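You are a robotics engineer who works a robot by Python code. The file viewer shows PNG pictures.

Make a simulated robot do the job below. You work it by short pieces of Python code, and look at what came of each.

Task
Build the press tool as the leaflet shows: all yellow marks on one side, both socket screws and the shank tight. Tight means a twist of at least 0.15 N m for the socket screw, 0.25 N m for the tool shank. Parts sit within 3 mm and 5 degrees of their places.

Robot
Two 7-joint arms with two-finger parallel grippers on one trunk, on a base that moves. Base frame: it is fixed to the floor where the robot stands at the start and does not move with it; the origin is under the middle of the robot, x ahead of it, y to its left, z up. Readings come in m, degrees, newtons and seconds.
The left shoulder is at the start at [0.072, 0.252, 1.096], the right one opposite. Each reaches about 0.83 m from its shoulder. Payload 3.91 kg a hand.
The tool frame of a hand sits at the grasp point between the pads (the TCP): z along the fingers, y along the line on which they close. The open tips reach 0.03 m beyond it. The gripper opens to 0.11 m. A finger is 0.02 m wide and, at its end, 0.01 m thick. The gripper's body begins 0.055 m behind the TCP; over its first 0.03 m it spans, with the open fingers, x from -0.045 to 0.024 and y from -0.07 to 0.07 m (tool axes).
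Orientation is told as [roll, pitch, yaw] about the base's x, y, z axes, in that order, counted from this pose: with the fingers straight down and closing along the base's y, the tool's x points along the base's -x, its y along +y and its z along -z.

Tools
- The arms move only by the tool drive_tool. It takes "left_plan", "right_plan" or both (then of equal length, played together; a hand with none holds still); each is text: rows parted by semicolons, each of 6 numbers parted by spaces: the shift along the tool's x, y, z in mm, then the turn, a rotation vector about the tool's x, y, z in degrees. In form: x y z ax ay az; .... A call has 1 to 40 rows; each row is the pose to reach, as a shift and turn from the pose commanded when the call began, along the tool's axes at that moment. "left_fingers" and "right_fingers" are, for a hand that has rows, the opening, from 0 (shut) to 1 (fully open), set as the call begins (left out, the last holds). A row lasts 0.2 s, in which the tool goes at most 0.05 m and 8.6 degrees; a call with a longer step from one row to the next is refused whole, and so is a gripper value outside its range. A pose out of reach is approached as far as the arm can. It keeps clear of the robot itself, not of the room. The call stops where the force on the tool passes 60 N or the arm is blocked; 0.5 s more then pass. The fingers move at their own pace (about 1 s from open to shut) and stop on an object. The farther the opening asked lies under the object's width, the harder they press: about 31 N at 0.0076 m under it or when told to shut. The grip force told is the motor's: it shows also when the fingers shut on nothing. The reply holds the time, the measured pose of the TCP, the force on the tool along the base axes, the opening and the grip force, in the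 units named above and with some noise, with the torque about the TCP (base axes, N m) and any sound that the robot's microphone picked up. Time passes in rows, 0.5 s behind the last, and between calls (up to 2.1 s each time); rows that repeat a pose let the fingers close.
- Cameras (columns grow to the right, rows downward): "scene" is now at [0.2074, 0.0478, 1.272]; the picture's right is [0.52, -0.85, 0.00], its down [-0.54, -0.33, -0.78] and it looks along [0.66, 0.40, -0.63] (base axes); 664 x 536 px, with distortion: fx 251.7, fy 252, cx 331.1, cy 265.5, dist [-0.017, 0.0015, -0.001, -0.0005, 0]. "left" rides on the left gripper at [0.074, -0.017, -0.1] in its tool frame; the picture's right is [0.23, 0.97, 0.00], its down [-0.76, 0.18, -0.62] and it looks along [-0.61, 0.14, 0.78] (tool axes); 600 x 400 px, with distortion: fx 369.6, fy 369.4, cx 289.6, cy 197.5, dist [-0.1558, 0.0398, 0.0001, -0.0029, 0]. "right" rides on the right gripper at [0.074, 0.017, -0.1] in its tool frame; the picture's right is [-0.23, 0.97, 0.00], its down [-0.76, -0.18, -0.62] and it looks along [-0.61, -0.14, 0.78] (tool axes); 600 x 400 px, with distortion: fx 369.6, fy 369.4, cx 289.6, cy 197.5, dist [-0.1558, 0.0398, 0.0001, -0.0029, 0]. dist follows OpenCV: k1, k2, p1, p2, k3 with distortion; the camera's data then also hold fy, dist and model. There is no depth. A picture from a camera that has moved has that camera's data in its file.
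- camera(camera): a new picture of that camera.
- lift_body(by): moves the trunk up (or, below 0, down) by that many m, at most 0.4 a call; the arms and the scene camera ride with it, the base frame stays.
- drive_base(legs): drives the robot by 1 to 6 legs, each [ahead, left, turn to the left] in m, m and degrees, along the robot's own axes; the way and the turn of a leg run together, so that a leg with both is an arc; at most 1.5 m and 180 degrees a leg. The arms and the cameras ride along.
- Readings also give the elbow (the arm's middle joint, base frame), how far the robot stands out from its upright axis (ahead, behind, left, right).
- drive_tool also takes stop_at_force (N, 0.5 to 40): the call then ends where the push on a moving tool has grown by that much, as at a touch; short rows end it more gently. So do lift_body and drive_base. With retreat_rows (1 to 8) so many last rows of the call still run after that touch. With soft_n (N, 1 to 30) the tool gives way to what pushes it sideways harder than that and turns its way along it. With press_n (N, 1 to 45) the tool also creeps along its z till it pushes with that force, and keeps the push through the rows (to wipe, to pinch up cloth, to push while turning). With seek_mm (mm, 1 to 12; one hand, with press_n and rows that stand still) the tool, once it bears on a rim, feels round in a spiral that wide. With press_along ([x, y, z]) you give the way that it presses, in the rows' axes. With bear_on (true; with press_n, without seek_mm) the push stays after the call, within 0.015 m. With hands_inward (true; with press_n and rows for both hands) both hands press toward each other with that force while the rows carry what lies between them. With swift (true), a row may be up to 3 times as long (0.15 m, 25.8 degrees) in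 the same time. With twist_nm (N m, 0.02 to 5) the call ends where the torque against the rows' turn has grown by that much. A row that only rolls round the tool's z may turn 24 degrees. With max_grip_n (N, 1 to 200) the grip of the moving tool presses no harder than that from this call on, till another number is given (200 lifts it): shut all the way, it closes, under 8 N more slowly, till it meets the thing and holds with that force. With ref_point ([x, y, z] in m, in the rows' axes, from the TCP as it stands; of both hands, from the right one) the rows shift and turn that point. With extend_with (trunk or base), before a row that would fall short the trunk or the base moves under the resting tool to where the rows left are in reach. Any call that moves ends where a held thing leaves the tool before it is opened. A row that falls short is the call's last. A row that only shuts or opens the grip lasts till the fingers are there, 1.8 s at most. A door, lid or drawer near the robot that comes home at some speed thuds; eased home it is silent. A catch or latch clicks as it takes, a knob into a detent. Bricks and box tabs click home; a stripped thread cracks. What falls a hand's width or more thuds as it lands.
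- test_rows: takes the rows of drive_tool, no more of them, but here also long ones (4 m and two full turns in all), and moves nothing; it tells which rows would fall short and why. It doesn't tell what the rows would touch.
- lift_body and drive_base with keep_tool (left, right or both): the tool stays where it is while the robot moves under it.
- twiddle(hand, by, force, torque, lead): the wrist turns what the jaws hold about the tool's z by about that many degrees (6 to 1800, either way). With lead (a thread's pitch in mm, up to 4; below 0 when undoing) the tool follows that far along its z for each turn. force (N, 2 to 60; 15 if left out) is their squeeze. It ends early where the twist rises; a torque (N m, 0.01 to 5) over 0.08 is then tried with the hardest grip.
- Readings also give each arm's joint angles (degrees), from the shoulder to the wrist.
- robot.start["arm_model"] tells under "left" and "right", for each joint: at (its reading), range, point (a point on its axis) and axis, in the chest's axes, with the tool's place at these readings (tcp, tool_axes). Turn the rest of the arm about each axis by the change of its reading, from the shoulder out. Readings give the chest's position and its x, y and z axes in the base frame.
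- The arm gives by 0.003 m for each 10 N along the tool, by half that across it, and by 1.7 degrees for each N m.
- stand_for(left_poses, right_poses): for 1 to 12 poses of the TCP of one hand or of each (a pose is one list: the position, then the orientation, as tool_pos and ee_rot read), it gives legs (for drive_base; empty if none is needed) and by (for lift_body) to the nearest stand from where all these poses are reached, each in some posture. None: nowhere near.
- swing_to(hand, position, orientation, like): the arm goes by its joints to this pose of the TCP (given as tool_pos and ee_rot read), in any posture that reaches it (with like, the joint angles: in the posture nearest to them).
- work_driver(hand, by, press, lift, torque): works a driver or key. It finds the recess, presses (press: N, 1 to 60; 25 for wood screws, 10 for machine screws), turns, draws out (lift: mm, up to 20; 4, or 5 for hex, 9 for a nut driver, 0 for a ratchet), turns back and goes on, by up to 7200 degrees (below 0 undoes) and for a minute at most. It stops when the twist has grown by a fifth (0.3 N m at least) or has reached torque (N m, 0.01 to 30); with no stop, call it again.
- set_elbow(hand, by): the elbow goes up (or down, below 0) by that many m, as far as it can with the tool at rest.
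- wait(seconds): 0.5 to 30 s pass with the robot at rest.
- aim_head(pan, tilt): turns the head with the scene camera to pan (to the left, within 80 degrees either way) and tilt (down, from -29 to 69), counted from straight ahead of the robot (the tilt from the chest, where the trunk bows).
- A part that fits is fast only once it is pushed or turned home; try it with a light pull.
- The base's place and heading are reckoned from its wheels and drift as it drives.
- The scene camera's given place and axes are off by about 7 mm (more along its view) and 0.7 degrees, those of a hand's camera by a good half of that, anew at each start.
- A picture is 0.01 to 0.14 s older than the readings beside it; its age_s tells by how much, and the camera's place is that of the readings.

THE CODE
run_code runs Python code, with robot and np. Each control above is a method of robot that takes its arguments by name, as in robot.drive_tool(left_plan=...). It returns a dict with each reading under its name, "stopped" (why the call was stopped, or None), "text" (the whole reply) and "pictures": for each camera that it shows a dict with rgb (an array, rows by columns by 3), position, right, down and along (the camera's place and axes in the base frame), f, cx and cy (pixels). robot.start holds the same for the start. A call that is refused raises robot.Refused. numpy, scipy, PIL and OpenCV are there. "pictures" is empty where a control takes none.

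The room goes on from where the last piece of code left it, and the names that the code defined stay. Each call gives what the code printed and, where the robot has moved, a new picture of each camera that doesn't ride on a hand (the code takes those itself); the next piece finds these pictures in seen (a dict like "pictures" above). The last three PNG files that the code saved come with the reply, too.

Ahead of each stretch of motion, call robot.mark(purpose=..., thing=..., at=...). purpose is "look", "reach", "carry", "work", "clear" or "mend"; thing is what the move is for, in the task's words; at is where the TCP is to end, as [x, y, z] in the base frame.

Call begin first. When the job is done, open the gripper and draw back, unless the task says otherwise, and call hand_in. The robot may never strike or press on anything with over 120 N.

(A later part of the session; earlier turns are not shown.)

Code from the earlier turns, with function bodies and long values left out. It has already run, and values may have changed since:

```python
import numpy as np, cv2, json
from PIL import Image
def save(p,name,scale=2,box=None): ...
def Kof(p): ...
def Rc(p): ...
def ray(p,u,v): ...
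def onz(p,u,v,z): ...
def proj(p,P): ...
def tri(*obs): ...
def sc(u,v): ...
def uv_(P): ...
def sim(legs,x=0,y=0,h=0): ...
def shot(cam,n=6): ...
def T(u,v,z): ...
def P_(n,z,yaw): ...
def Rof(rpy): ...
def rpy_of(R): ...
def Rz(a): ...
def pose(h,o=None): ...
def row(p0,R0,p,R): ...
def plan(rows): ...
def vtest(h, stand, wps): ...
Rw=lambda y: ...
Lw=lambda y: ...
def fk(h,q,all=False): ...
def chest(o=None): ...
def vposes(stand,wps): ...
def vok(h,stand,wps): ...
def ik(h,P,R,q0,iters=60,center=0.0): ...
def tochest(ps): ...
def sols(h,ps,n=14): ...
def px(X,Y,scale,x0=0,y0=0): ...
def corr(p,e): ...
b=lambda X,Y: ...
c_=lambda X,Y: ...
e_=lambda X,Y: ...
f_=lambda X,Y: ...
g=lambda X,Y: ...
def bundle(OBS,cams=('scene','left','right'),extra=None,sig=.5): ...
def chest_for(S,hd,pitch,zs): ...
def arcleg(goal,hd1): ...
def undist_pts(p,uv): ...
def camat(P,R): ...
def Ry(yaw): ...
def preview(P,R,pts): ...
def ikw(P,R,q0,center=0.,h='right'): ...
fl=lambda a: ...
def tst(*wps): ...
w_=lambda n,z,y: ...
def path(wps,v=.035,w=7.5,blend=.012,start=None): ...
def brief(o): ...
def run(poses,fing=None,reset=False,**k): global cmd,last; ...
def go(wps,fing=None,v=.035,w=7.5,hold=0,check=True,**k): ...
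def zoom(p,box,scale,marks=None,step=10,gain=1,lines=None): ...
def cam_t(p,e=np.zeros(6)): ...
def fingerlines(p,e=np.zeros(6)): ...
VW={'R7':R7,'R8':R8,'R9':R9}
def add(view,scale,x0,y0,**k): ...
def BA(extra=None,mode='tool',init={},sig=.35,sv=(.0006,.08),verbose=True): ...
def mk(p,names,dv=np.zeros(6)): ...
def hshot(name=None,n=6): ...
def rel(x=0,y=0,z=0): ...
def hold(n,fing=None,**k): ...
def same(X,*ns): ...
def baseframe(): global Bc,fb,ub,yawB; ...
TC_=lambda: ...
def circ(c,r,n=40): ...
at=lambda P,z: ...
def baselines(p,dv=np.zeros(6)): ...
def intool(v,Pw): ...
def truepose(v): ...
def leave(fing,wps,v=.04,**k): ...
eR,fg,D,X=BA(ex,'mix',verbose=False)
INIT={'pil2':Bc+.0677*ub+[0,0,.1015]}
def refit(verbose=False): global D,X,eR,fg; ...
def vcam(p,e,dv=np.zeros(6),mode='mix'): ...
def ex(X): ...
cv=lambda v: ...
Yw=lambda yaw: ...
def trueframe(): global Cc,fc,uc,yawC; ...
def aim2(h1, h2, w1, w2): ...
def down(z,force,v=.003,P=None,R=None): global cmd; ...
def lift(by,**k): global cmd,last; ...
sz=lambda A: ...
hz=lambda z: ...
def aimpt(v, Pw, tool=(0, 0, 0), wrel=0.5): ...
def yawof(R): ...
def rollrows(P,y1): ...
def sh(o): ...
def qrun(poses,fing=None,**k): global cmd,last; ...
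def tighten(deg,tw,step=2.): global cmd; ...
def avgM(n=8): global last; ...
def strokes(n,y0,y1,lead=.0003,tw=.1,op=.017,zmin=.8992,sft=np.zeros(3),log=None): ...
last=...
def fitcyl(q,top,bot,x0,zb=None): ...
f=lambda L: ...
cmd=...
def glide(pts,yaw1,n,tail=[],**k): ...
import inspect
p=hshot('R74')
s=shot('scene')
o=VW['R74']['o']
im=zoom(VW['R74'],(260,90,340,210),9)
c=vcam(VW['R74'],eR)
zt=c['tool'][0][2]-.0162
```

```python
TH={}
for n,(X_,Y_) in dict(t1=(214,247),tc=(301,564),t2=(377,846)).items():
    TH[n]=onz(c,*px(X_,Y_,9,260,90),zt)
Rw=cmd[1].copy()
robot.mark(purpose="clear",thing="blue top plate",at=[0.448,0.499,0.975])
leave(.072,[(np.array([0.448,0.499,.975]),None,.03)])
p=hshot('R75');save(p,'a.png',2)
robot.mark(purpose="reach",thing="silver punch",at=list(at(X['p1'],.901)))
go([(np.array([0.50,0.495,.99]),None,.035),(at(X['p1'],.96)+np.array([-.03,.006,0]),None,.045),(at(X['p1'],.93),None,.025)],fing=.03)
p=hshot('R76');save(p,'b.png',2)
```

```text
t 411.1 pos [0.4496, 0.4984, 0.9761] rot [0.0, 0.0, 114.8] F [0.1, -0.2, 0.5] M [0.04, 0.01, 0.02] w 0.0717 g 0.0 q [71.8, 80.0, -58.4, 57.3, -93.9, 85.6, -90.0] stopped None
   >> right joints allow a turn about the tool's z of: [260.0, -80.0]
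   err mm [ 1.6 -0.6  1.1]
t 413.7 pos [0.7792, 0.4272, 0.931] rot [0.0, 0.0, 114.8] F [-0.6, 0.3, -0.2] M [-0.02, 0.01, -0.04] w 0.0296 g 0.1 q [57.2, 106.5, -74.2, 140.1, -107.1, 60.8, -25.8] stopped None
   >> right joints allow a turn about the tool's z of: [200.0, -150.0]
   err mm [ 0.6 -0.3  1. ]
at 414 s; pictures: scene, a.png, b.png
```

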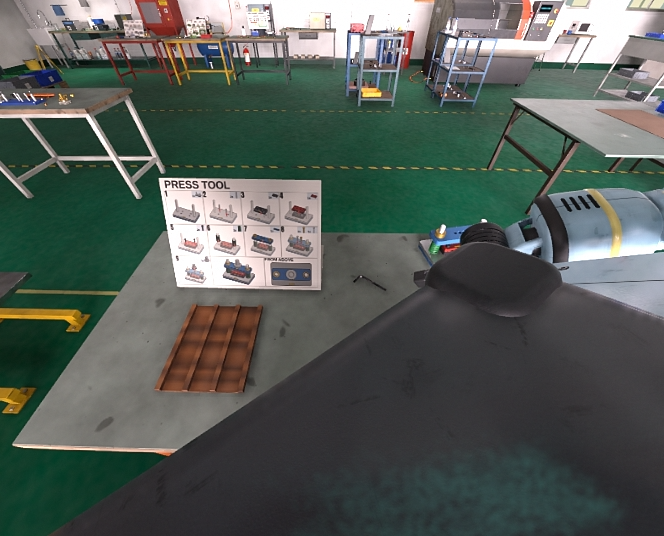

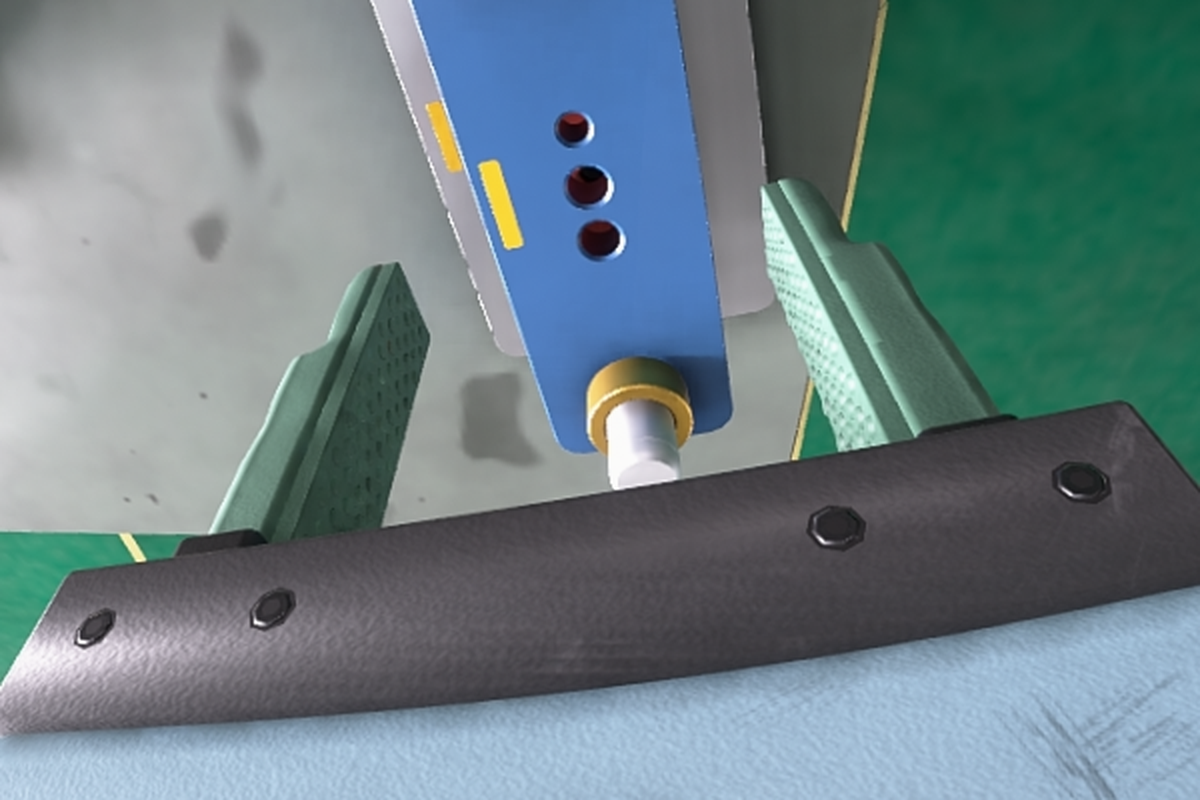

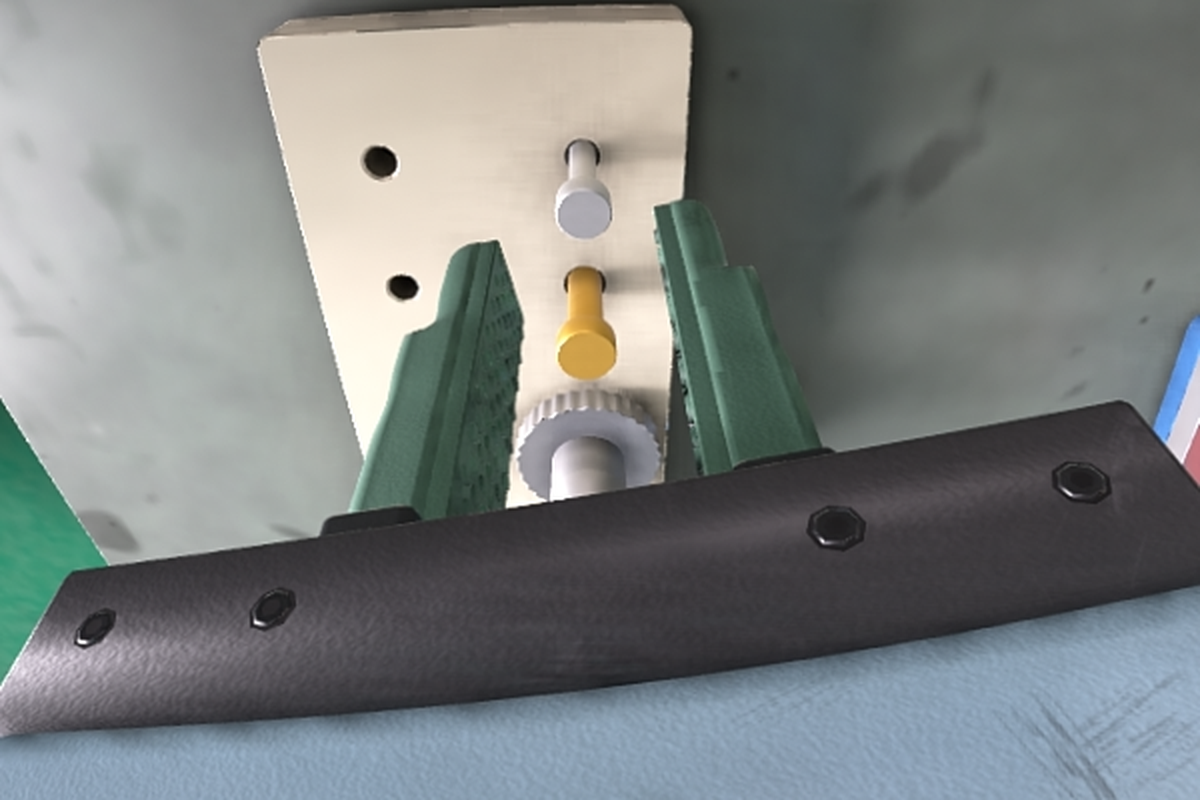

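```python
c=vcam(VW['R76'],eR)
ls=[proj(c,circ(X[n],r)) for n,r in [('p1',.0065),('p2',.007)]]
Image.fromarray(zoom(VW['R76'],(250,60,340,200),7,marks=mk(VW['R76'],['p1','p2','h_p1','h_p2']))).save('a.png')
c5=vcam(VW['R75'],eR)
Image.fromarray(zoom(VW['R75'],(260,45,330,140),10,marks=proj(c5,list(TH.values())))).save('b.png')
print(INIT if len(str(INIT))<600 else list(INIT.keys()));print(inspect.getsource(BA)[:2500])
```

```text
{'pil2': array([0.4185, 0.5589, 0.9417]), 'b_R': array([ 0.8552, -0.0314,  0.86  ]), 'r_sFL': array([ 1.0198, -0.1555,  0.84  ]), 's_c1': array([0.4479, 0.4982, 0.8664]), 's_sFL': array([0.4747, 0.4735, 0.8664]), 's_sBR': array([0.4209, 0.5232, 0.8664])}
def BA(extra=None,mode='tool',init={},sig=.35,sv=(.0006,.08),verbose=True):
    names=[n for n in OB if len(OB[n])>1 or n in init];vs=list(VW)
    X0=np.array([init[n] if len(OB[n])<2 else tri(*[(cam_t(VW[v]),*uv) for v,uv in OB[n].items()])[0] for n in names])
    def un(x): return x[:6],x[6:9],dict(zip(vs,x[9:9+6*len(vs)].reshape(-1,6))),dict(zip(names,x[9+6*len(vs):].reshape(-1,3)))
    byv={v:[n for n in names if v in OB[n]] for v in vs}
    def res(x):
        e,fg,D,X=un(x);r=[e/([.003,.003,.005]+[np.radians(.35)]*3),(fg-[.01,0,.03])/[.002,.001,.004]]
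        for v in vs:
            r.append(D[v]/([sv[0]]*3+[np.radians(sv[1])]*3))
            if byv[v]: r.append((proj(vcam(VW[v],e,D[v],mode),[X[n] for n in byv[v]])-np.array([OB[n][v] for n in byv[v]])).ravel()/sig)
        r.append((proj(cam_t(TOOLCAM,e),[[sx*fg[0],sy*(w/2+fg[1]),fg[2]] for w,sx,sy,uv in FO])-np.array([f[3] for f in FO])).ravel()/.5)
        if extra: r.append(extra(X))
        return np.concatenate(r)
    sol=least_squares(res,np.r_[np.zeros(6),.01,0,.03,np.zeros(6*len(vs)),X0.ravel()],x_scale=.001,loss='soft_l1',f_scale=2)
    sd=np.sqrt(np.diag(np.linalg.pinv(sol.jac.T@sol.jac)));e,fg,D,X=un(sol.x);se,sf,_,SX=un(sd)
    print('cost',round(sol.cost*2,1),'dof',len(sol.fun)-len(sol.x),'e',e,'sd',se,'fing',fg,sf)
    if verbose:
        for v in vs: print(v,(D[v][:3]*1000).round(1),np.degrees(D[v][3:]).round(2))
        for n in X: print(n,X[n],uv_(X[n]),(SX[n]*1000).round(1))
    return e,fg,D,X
at 414 s; pictures: a.png, b.png
```

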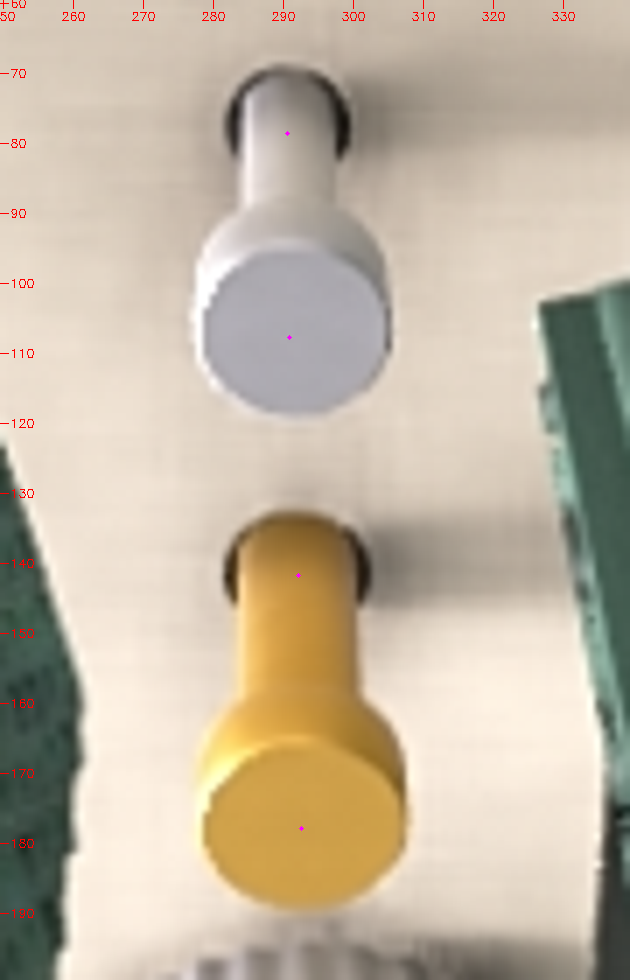

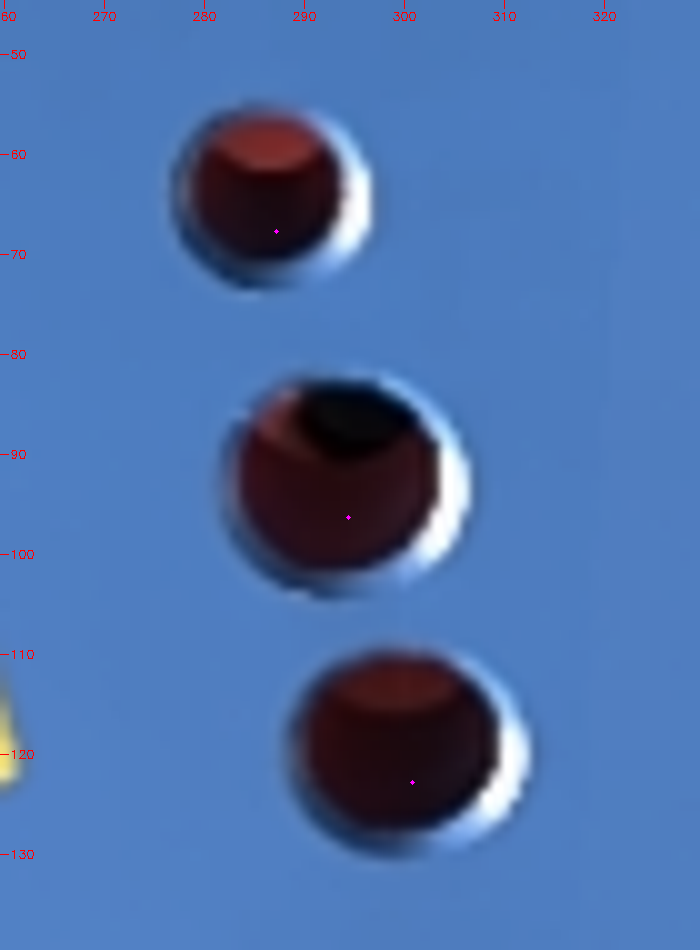

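```python
add('R76',7,250,60,p1=(294,331),p2=(304,825),h_p1=(287,124),h_p2=(297,573))
refit()
c=cv('R76')
for n,(xl,xr,Y_) in dict(p1=(197,391,331),p2=(200,408,825)).items():
    print(n,X[n].round(4),np.linalg.norm(onz(c,*px(xl,Y_,7,250,60),X[n][2])-onz(c,*px(xr,Y_,7,250,60),X[n][2])),intool('R76',X[n]))
ls=[proj(c,circ(X[n]-[0,0,dz],r)) for n,r in [('p1',.0064),('p2',.0074)] for dz in (0,.008,.012)]+[proj(c,circ(X[n]-[0,0,dz],r)) for n,r in [('p1',.0035),('p2',.005)] for dz in (.025,.037)]
Image.fromarray(zoom(VW['R76'],(250,60,340,200),7,lines=ls)).save('a.png')
for z in (.9064,.904,.902):
  print(z,[((onz(c5,*px(X_,Y_,10,260,45),z)-Cc)@np.c_[uc,fc]*1000).round(1) for X_,Y_ in [(271,197),(344,483),(408,752)]])
print(aimpt('R76',X['p1'],(0,0,.025)))
```

```text
cost 100.5 dof 215 e [-0.0017  0.0022  0.0008 -0.0097  0.0049 -0.0014] sd [0.0002 0.0018 0.0023 0.0014 0.0012 0.0009] fing [0.0095 0.0009 0.0322] [0.0001 0.0001 0.0029]
p1 [0.7786 0.4274 0.8758] 0.012703689217594318 [ 0.0002 -0.0001  0.0557]
p2 [0.7696 0.4662 0.876 ] 0.015519441023556598 [-0.0389 -0.0082  0.0555]
0.9064 [array([-15.4,  -0.3]), array([-0.6, -0.5]), array([14.4, -0.5])]
0.904 [array([-14.6,  -0.1]), array([ 0.4, -0.3]), array([15.6, -0.3])]
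0.902 [array([-14. ,   0.1]), array([ 1.2, -0.1]), array([16.7, -0.1])]
[0.7787 0.4274 0.9001]
at 414 s; pictures: a.png
```

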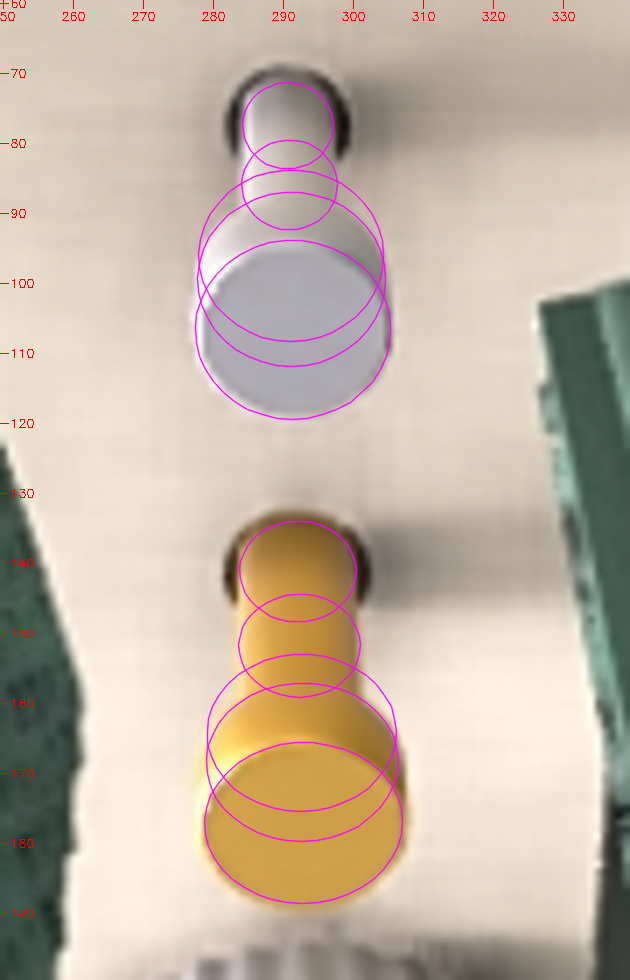

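```python
Pg=aimpt('R76',X['p1'],(0,0,.025))
go([(Pg,None,.015)],fing=.022)
hold(1,0.)
p=hshot('R77')
H1=np.array([0.4538,0.4852,.905])
robot.mark(purpose="carry",thing="silver punch",at=list(at(H1,.939)))
if abs(last['right_grip_width']-.0115)<.003:
    go([(at(Pg,.928),None,.012),(at(Pg,.97)+np.array([-.03,.008,0]),None,.035),(at(H1,1.005)+.05*fc,None,.045),(at(H1,.996),None,.02)])
p=hshot('R78');save(p,'a.png',2);save(VW['R77'],'b.png',2)
```

```text
t 414.7 pos [0.7773, 0.428, 0.9012] rot [0.0, 0.0, 114.8] F [-0.3, -0.4, 0.4] M [0.0, -0.06, -0.02] w 0.0217 g 0.2 q [54.6, 103.0, -77.2, 137.4, -112.4, 57.9, -23.6] stopped None
   >> right joints allow a turn about the tool's z of: [190.0, -150.0]
   err mm [-1.4  0.6  1.1]
t 415.3 pos [0.7774, 0.428, 0.9013] rot [0.0, 0.0, 114.8] F [0.9, -0.9, 0.3] M [0.0, 0.01, -0.04] w 0.0119 g 31.1 q [54.6, 103.0, -77.2, 137.4, -112.4, 57.8, -23.6] stopped None
   >> left_mean force: [0.11, -0.13, 0.18]
   >> right_mean force: [0.63, 0.21, -0.28]
   >> right joints allow a turn about the tool's z of: [190.0, -150.0]
   err mm [-1.3  0.6  1.2]
t 418.6 pos [0.4537, 0.4852, 0.9979] rot [0.0, 0.0, 114.8] F [0.5, 0.4, 0.4] M [0.0, 0.0, 0.01] w 0.0119 g 30.6 q [70.3, 80.0, -52.0, 60.6, -96.6, 89.9, -87.2] stopped None
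   >> right joints allow a turn about the tool's z of: [260.0, -80.0]
   err mm [-0.1  0.   1.9]
at 419 s; pictures: scene, a.png, b.png
```

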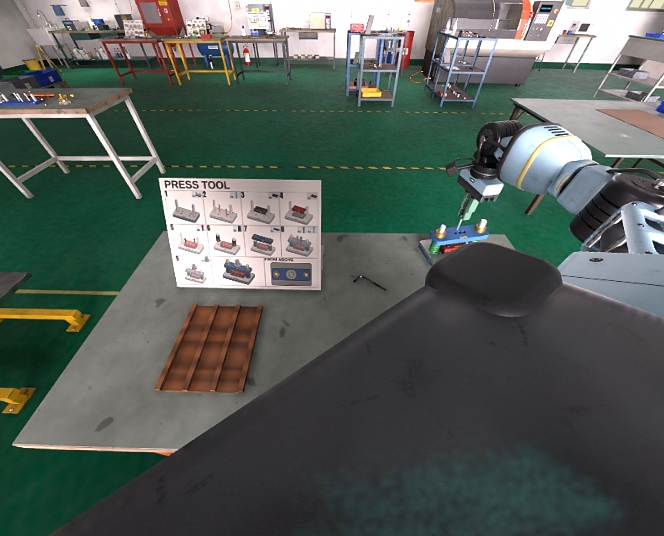

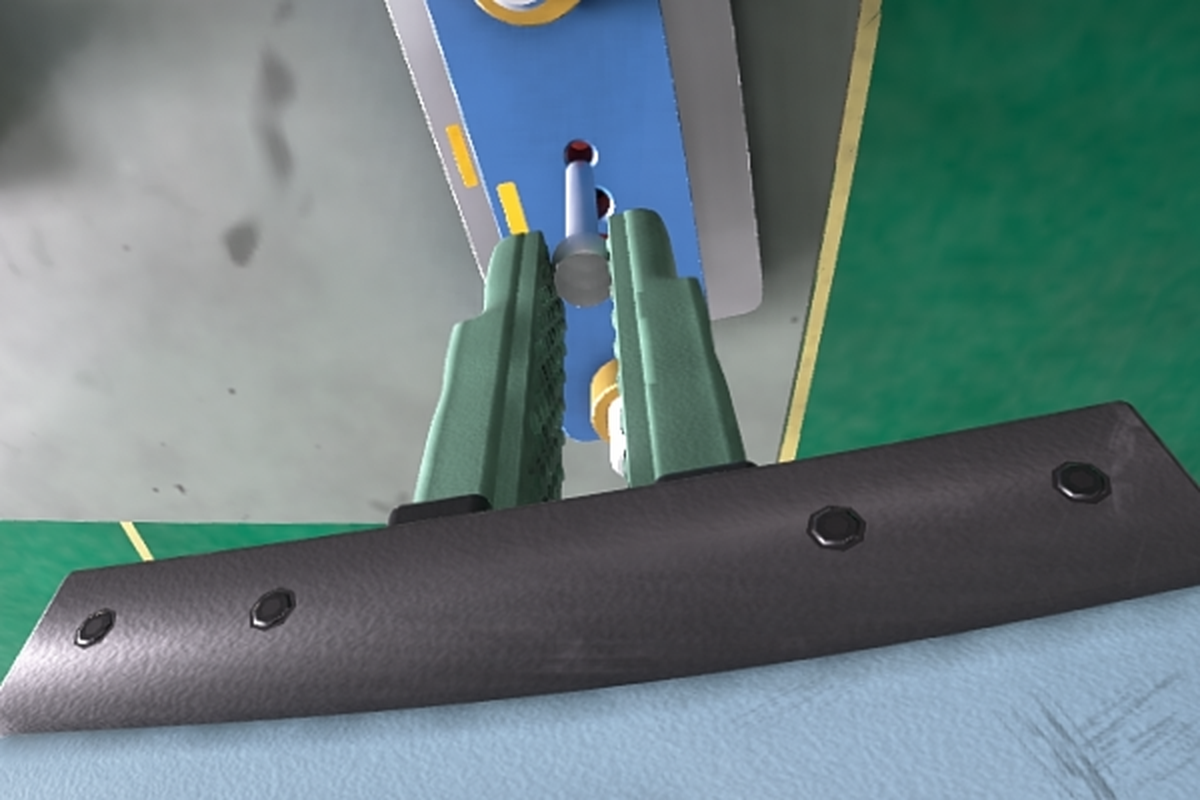

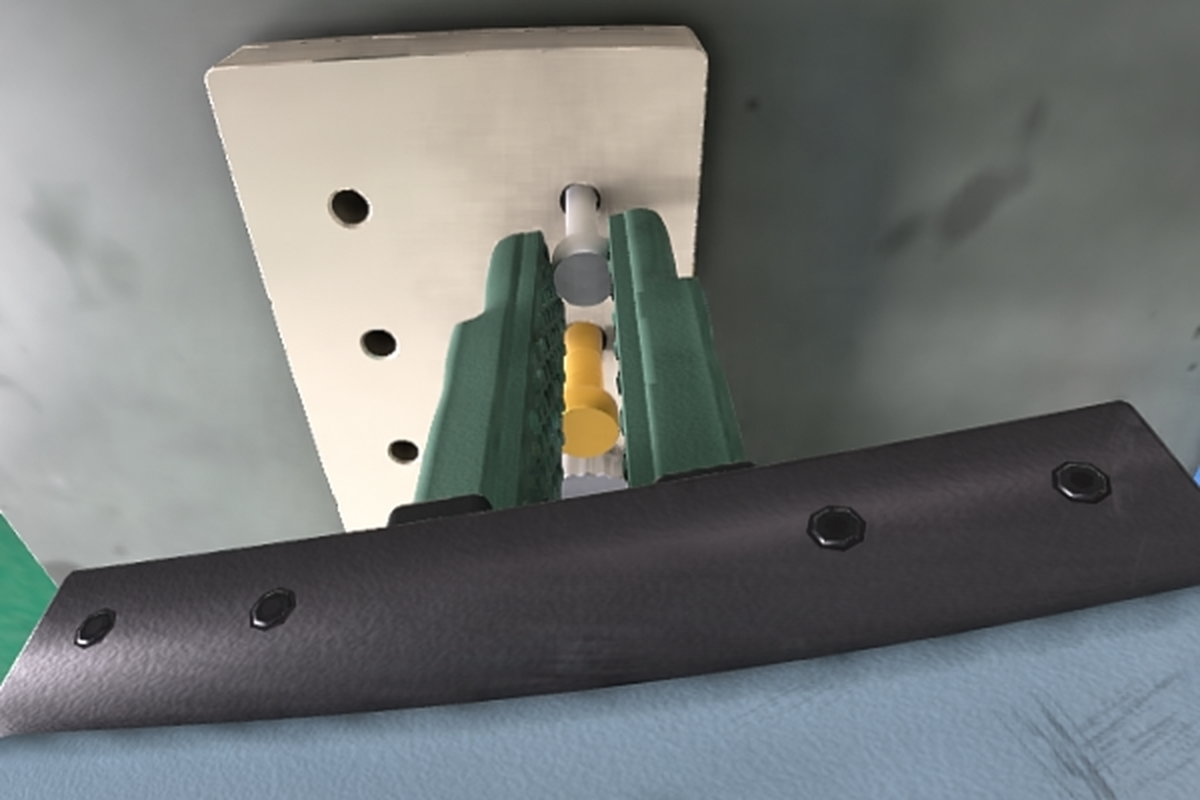

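```python
tc_=TC_()
ax=proj(tc_,[[0,0,z] for z in (.025,.062,.07,.08,.093)])
a=zoom(VW['R78'],(265,60,315,160),10,marks=ax);b=zoom(VW['R77'],(265,60,315,160),10,marks=ax)
Image.fromarray(np.hstack([a,b])).save('a.png')
s=shot('scene',10);Image.fromarray(zoom(s,(430,195,490,255),14)).save('b.png')
```

```text
at 419 s; pictures: a.png, b.png
```

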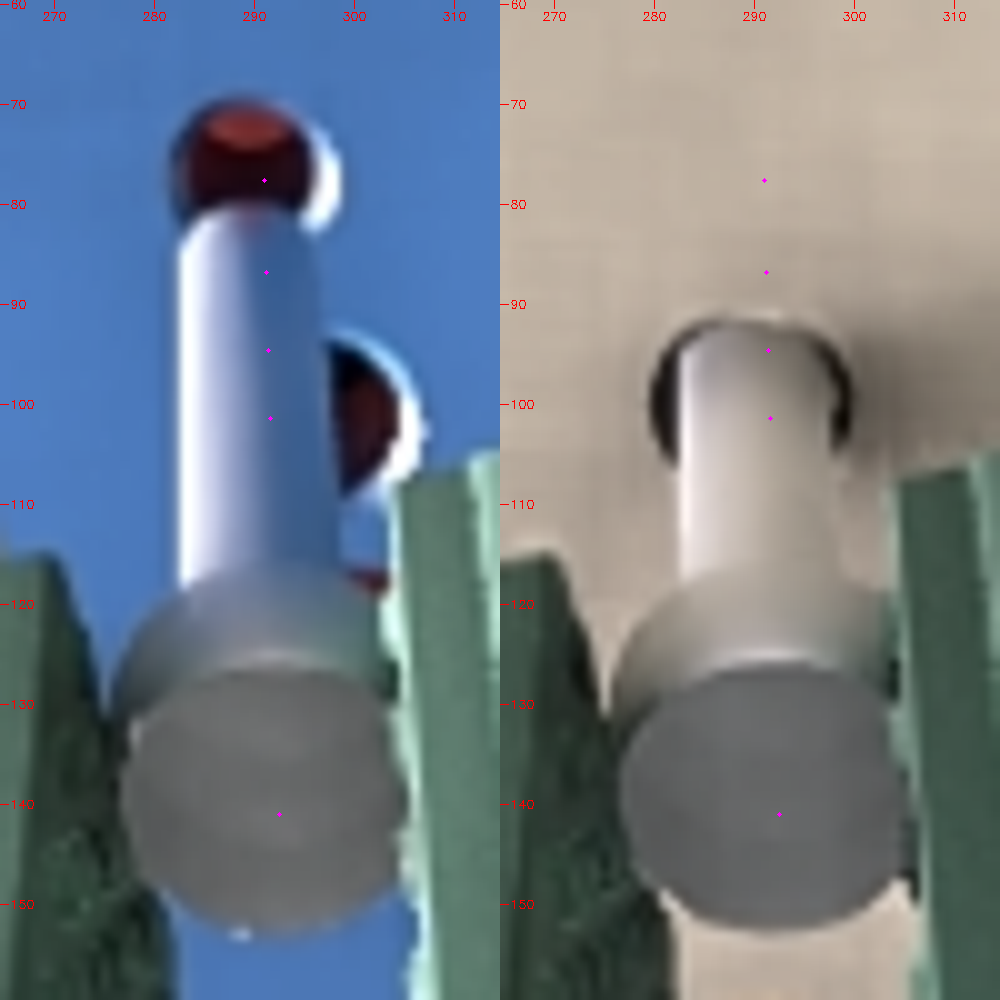

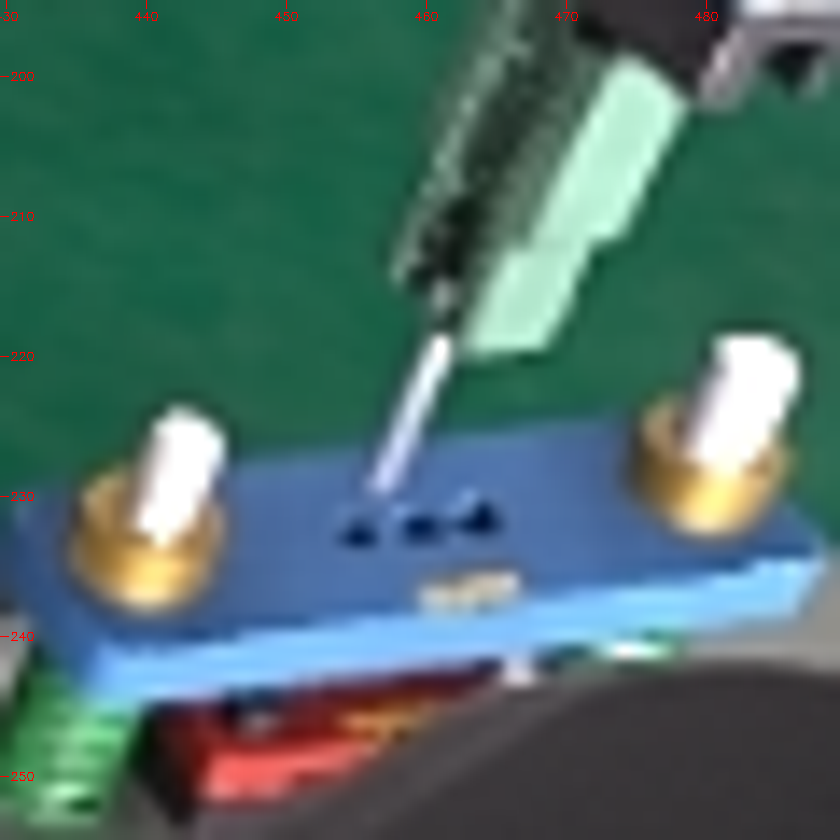

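```python
down(.934,5,.004,P=rel(-.0004,.0002,0))
p=hshot('R79');save(p,'a.png',2)
s=shot('scene',10);Image.fromarray(zoom(s,(430,195,490,255),14)).save('b.png')
```

```text
t 422.8 pos [0.4534, 0.4847, 0.9383] rot [0.0, 0.0, 114.8] F [0.7, -0.7, 0.3] M [-0.03, 0.04, 0.03] w 0.0119 g 30.5 q [64.0, 77.8, -53.9, 57.7, -94.4, 81.6, -88.3] stopped stopped in row 17 (right hand): the force on the tool changed by as much as was asked; the commanded pose now lies on the row's line, as far along as the tool got
   >> right joints allow a turn about the tool's z of: [260.0, -80.0]
   >> stopped in row 17 (right hand): the force on the tool changed by as much as was asked; the commanded pose now lies on the row's line, as far along as the tool got
at 423 s; pictures: scene, a.png, b.png
```

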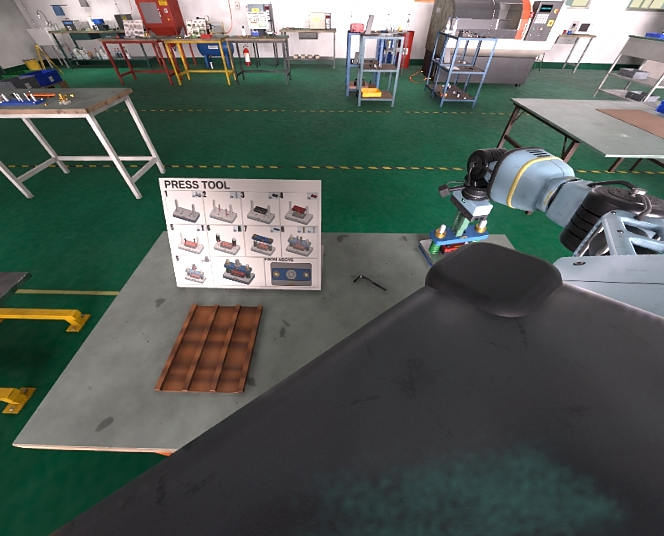

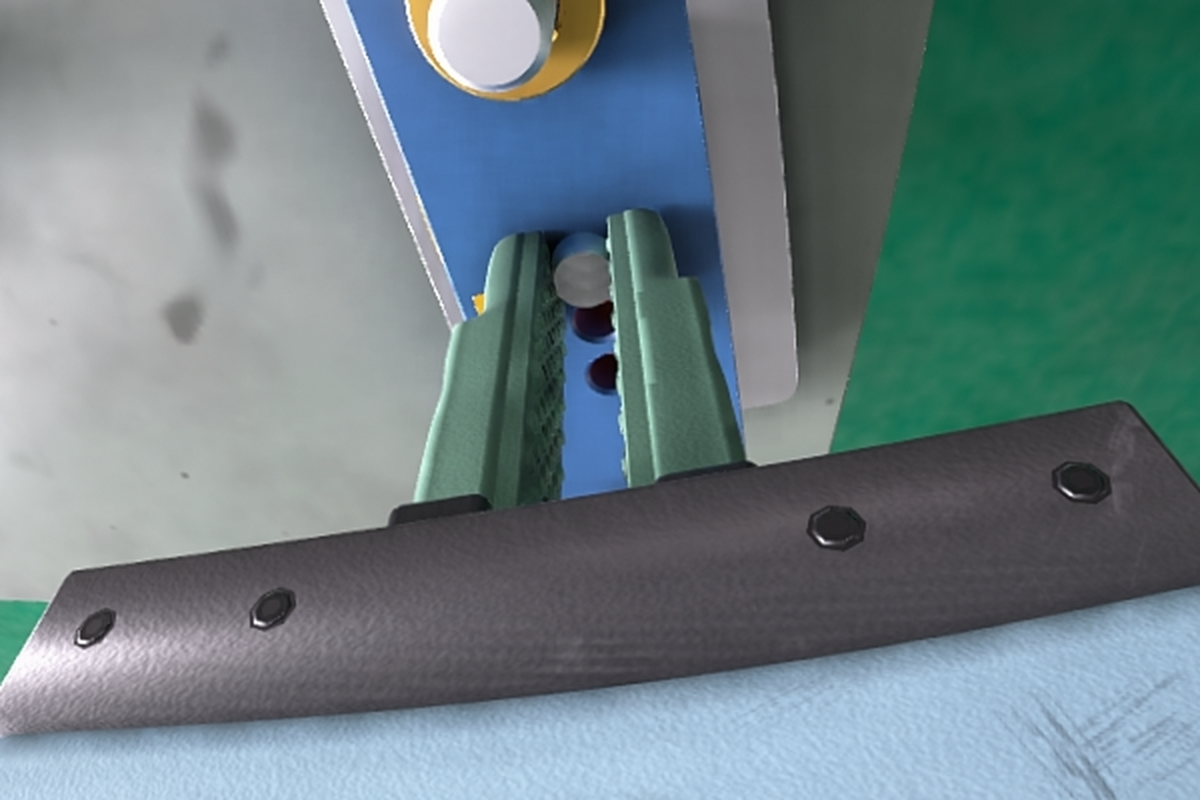

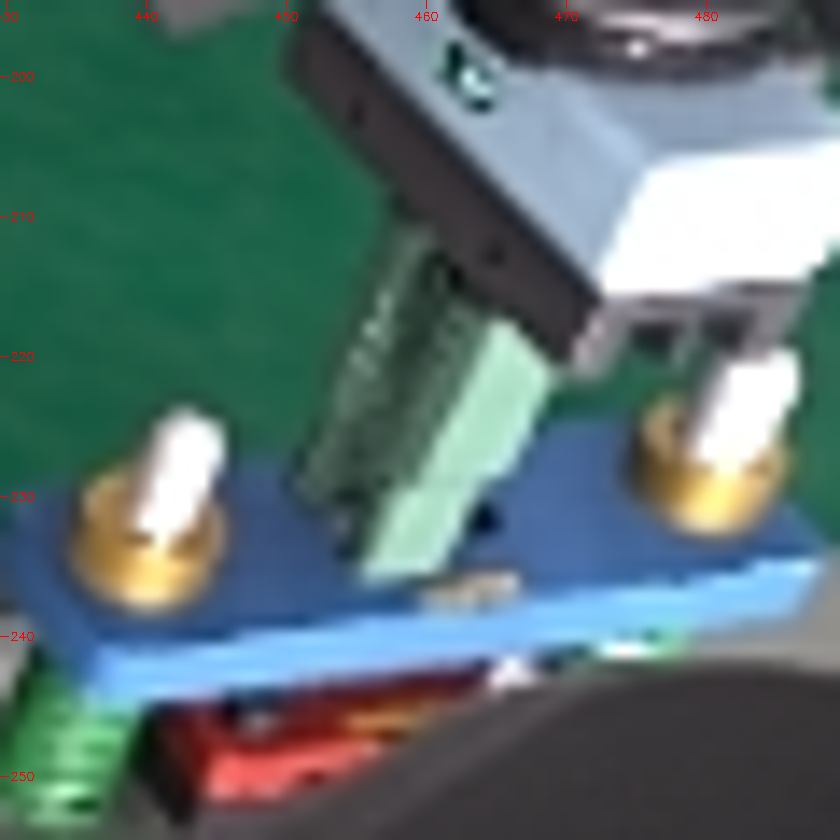

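```python
P1s=cmd[0].copy()
robot.mark(purpose="reach",thing="gold punch",at=list(at(X['p2'],.901)))
leave(.027,[(at(P1s,.965),None,.02),(at(P1s,.98)+.05*fc,None,.035),(at(X['p2'],.955)+np.array([-.03,.004,0]),None,.045),(at(X['p2'],.925),None,.025)])
p=hshot('R80');save(p,'a.png',2)
Image.fromarray(zoom(VW['R80'],(240,60,350,250),5,marks=mk(VW['R80'],['p2','h_p2','sh']))).save('b.png')
```

```text
t 426.1 pos [0.768, 0.4679, 0.9213] rot [0.0, 0.0, 114.8] F [-0.3, -0.1, 0.1] M [0.0, -0.02, -0.01] w 0.0267 g 0.1 q [49.5, 112.5, -75.2, 137.3, -106.9, 50.5, -32.0] stopped None
   >> right joints allow a turn about the tool's z of: [210.0, -140.0]
   err mm [-1.6  1.7 -3.7]
at 426 s; pictures: scene, a.png, b.png
```

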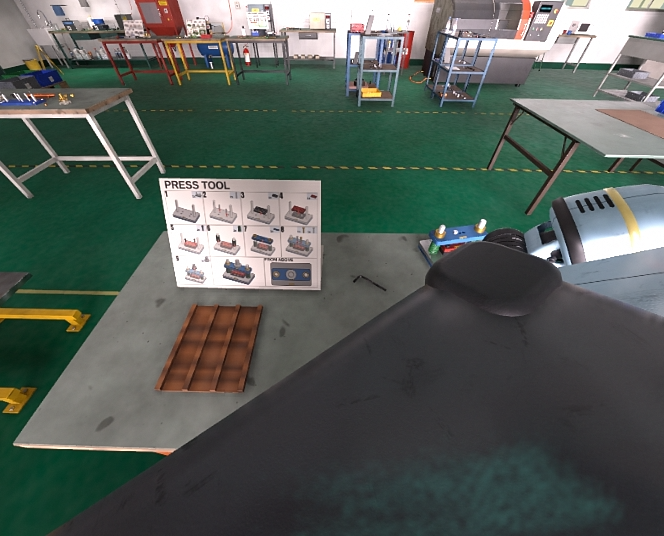

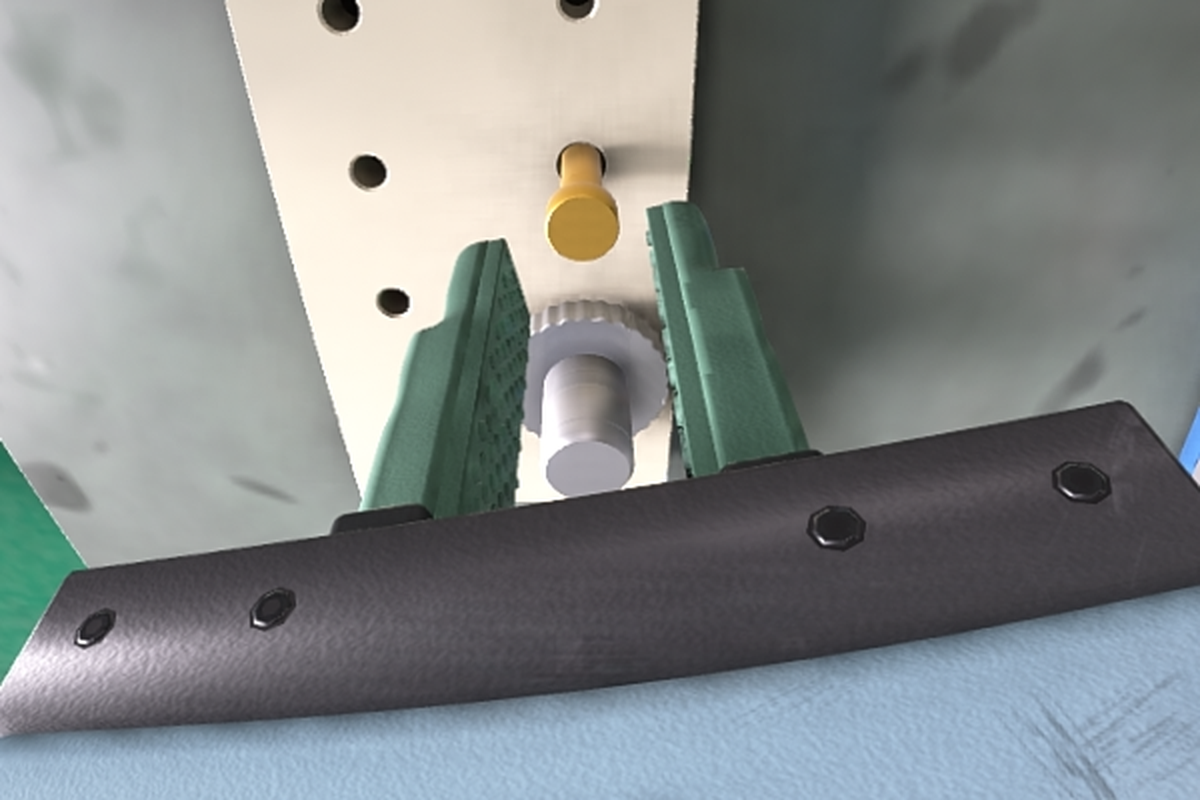

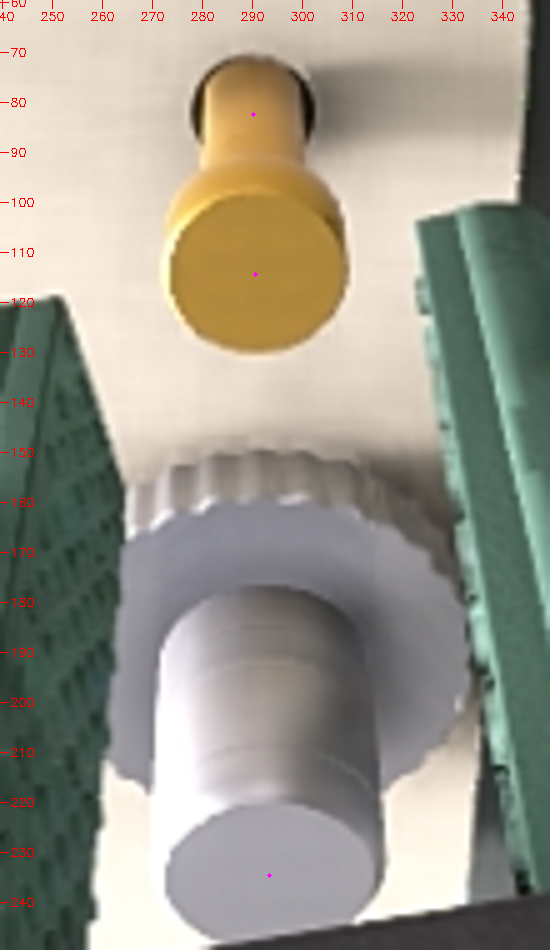

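```python
add('R80',5,240,60,p2=(256,273),h_p2=(253,111),sh=(271,877))
refit();print(intool('R80',X['p2']),X['sh'])
cmd=(at(cmd[0],last['right_tool_pos'][2]-.001),cmd[1])
Pg=at(aimpt('R80',X['p2'],(0,0,.025)),.9001);print(Pg)
go([(Pg,None,.012)])
hold(1,0.)
p=hshot('R81')
H2=P1s+.03*uc
robot.mark(purpose="carry",thing="gold punch",at=list(at(H2,.939)))
if abs(last['right_grip_width']-.0148)<.003:
    go([(at(Pg,.928),None,.012),(at(Pg,.97)+np.array([-.03,.004,0]),None,.035),(at(H2,1.008)+.05*fc,None,.045),(at(H2,.996),None,.02)])
p=hshot('R82');save(p,'a.png',2)
a=zoom(VW['R82'],(265,60,315,160),10,marks=ax);b=zoom(VW['R81'],(265,60,315,160),10,marks=ax)
Image.fromarray(np.hstack([a,b])).save('b.png')
s=shot('scene',10);Image.fromarray(zoom(s,(430,195,490,255),14)).save('c.png')
```

```text
cost 102.0 dof 221 e [-0.0017  0.0022  0.0009 -0.0097  0.0049 -0.0014] sd [0.0002 0.0018 0.0023 0.0014 0.0012 0.0009] fing [0.0095 0.0009 0.0322] [0.0001 0.0001 0.0029]
[ 0.0019 -0.      0.0446] [0.7549 0.529  0.8844]
[0.77   0.4653 0.9001]
t 427.0 pos [0.7694, 0.4669, 0.9029] rot [0.0, 0.0, 114.8] F [-0.5, -0.1, 0.1] M [-0.06, -0.01, 0.01] w 0.0267 g 0.1 q [48.4, 109.7, -76.7, 135.8, -110.4, 49.5, -29.8] stopped None
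   >> right joints allow a turn about the tool's z of: [200.0, -210.0]
   err mm [-0.6  1.6  2.8]
t 427.5 pos [0.7693, 0.4668, 0.9028] rot [0.0, 0.0, 114.8] F [0.4, 0.4, 0.4] M [0.01, 0.0, -0.02] w 0.0149 g 31.0 q [48.4, 109.7, -76.7, 135.8, -110.4, 49.5, -29.8] stopped None
   >> left_mean force: [0.37, 0.28, 0.28]
   >> right_mean force: [-0.02, 0.36, 0.17]
   >> right joints allow a turn about the tool's z of: [200.0, -210.0]
   err mm [-0.7  1.5  2.7]
t 430.8 pos [0.4421, 0.5138, 1.0001] rot [0.0, 0.0, 114.8] F [0.3, 0.1, 0.0] M [0.0, 0.0, 0.02] w 0.0149 g 30.7 q [65.8, 78.6, -43.2, 54.1, -100.5, 91.8, -93.5] stopped None
   >> right joints allow a turn about the tool's z of: [260.0, -70.0]
   err mm [1.2 1.1 4.1]
at 431 s; pictures: scene, a.png, b.png, c.png
```

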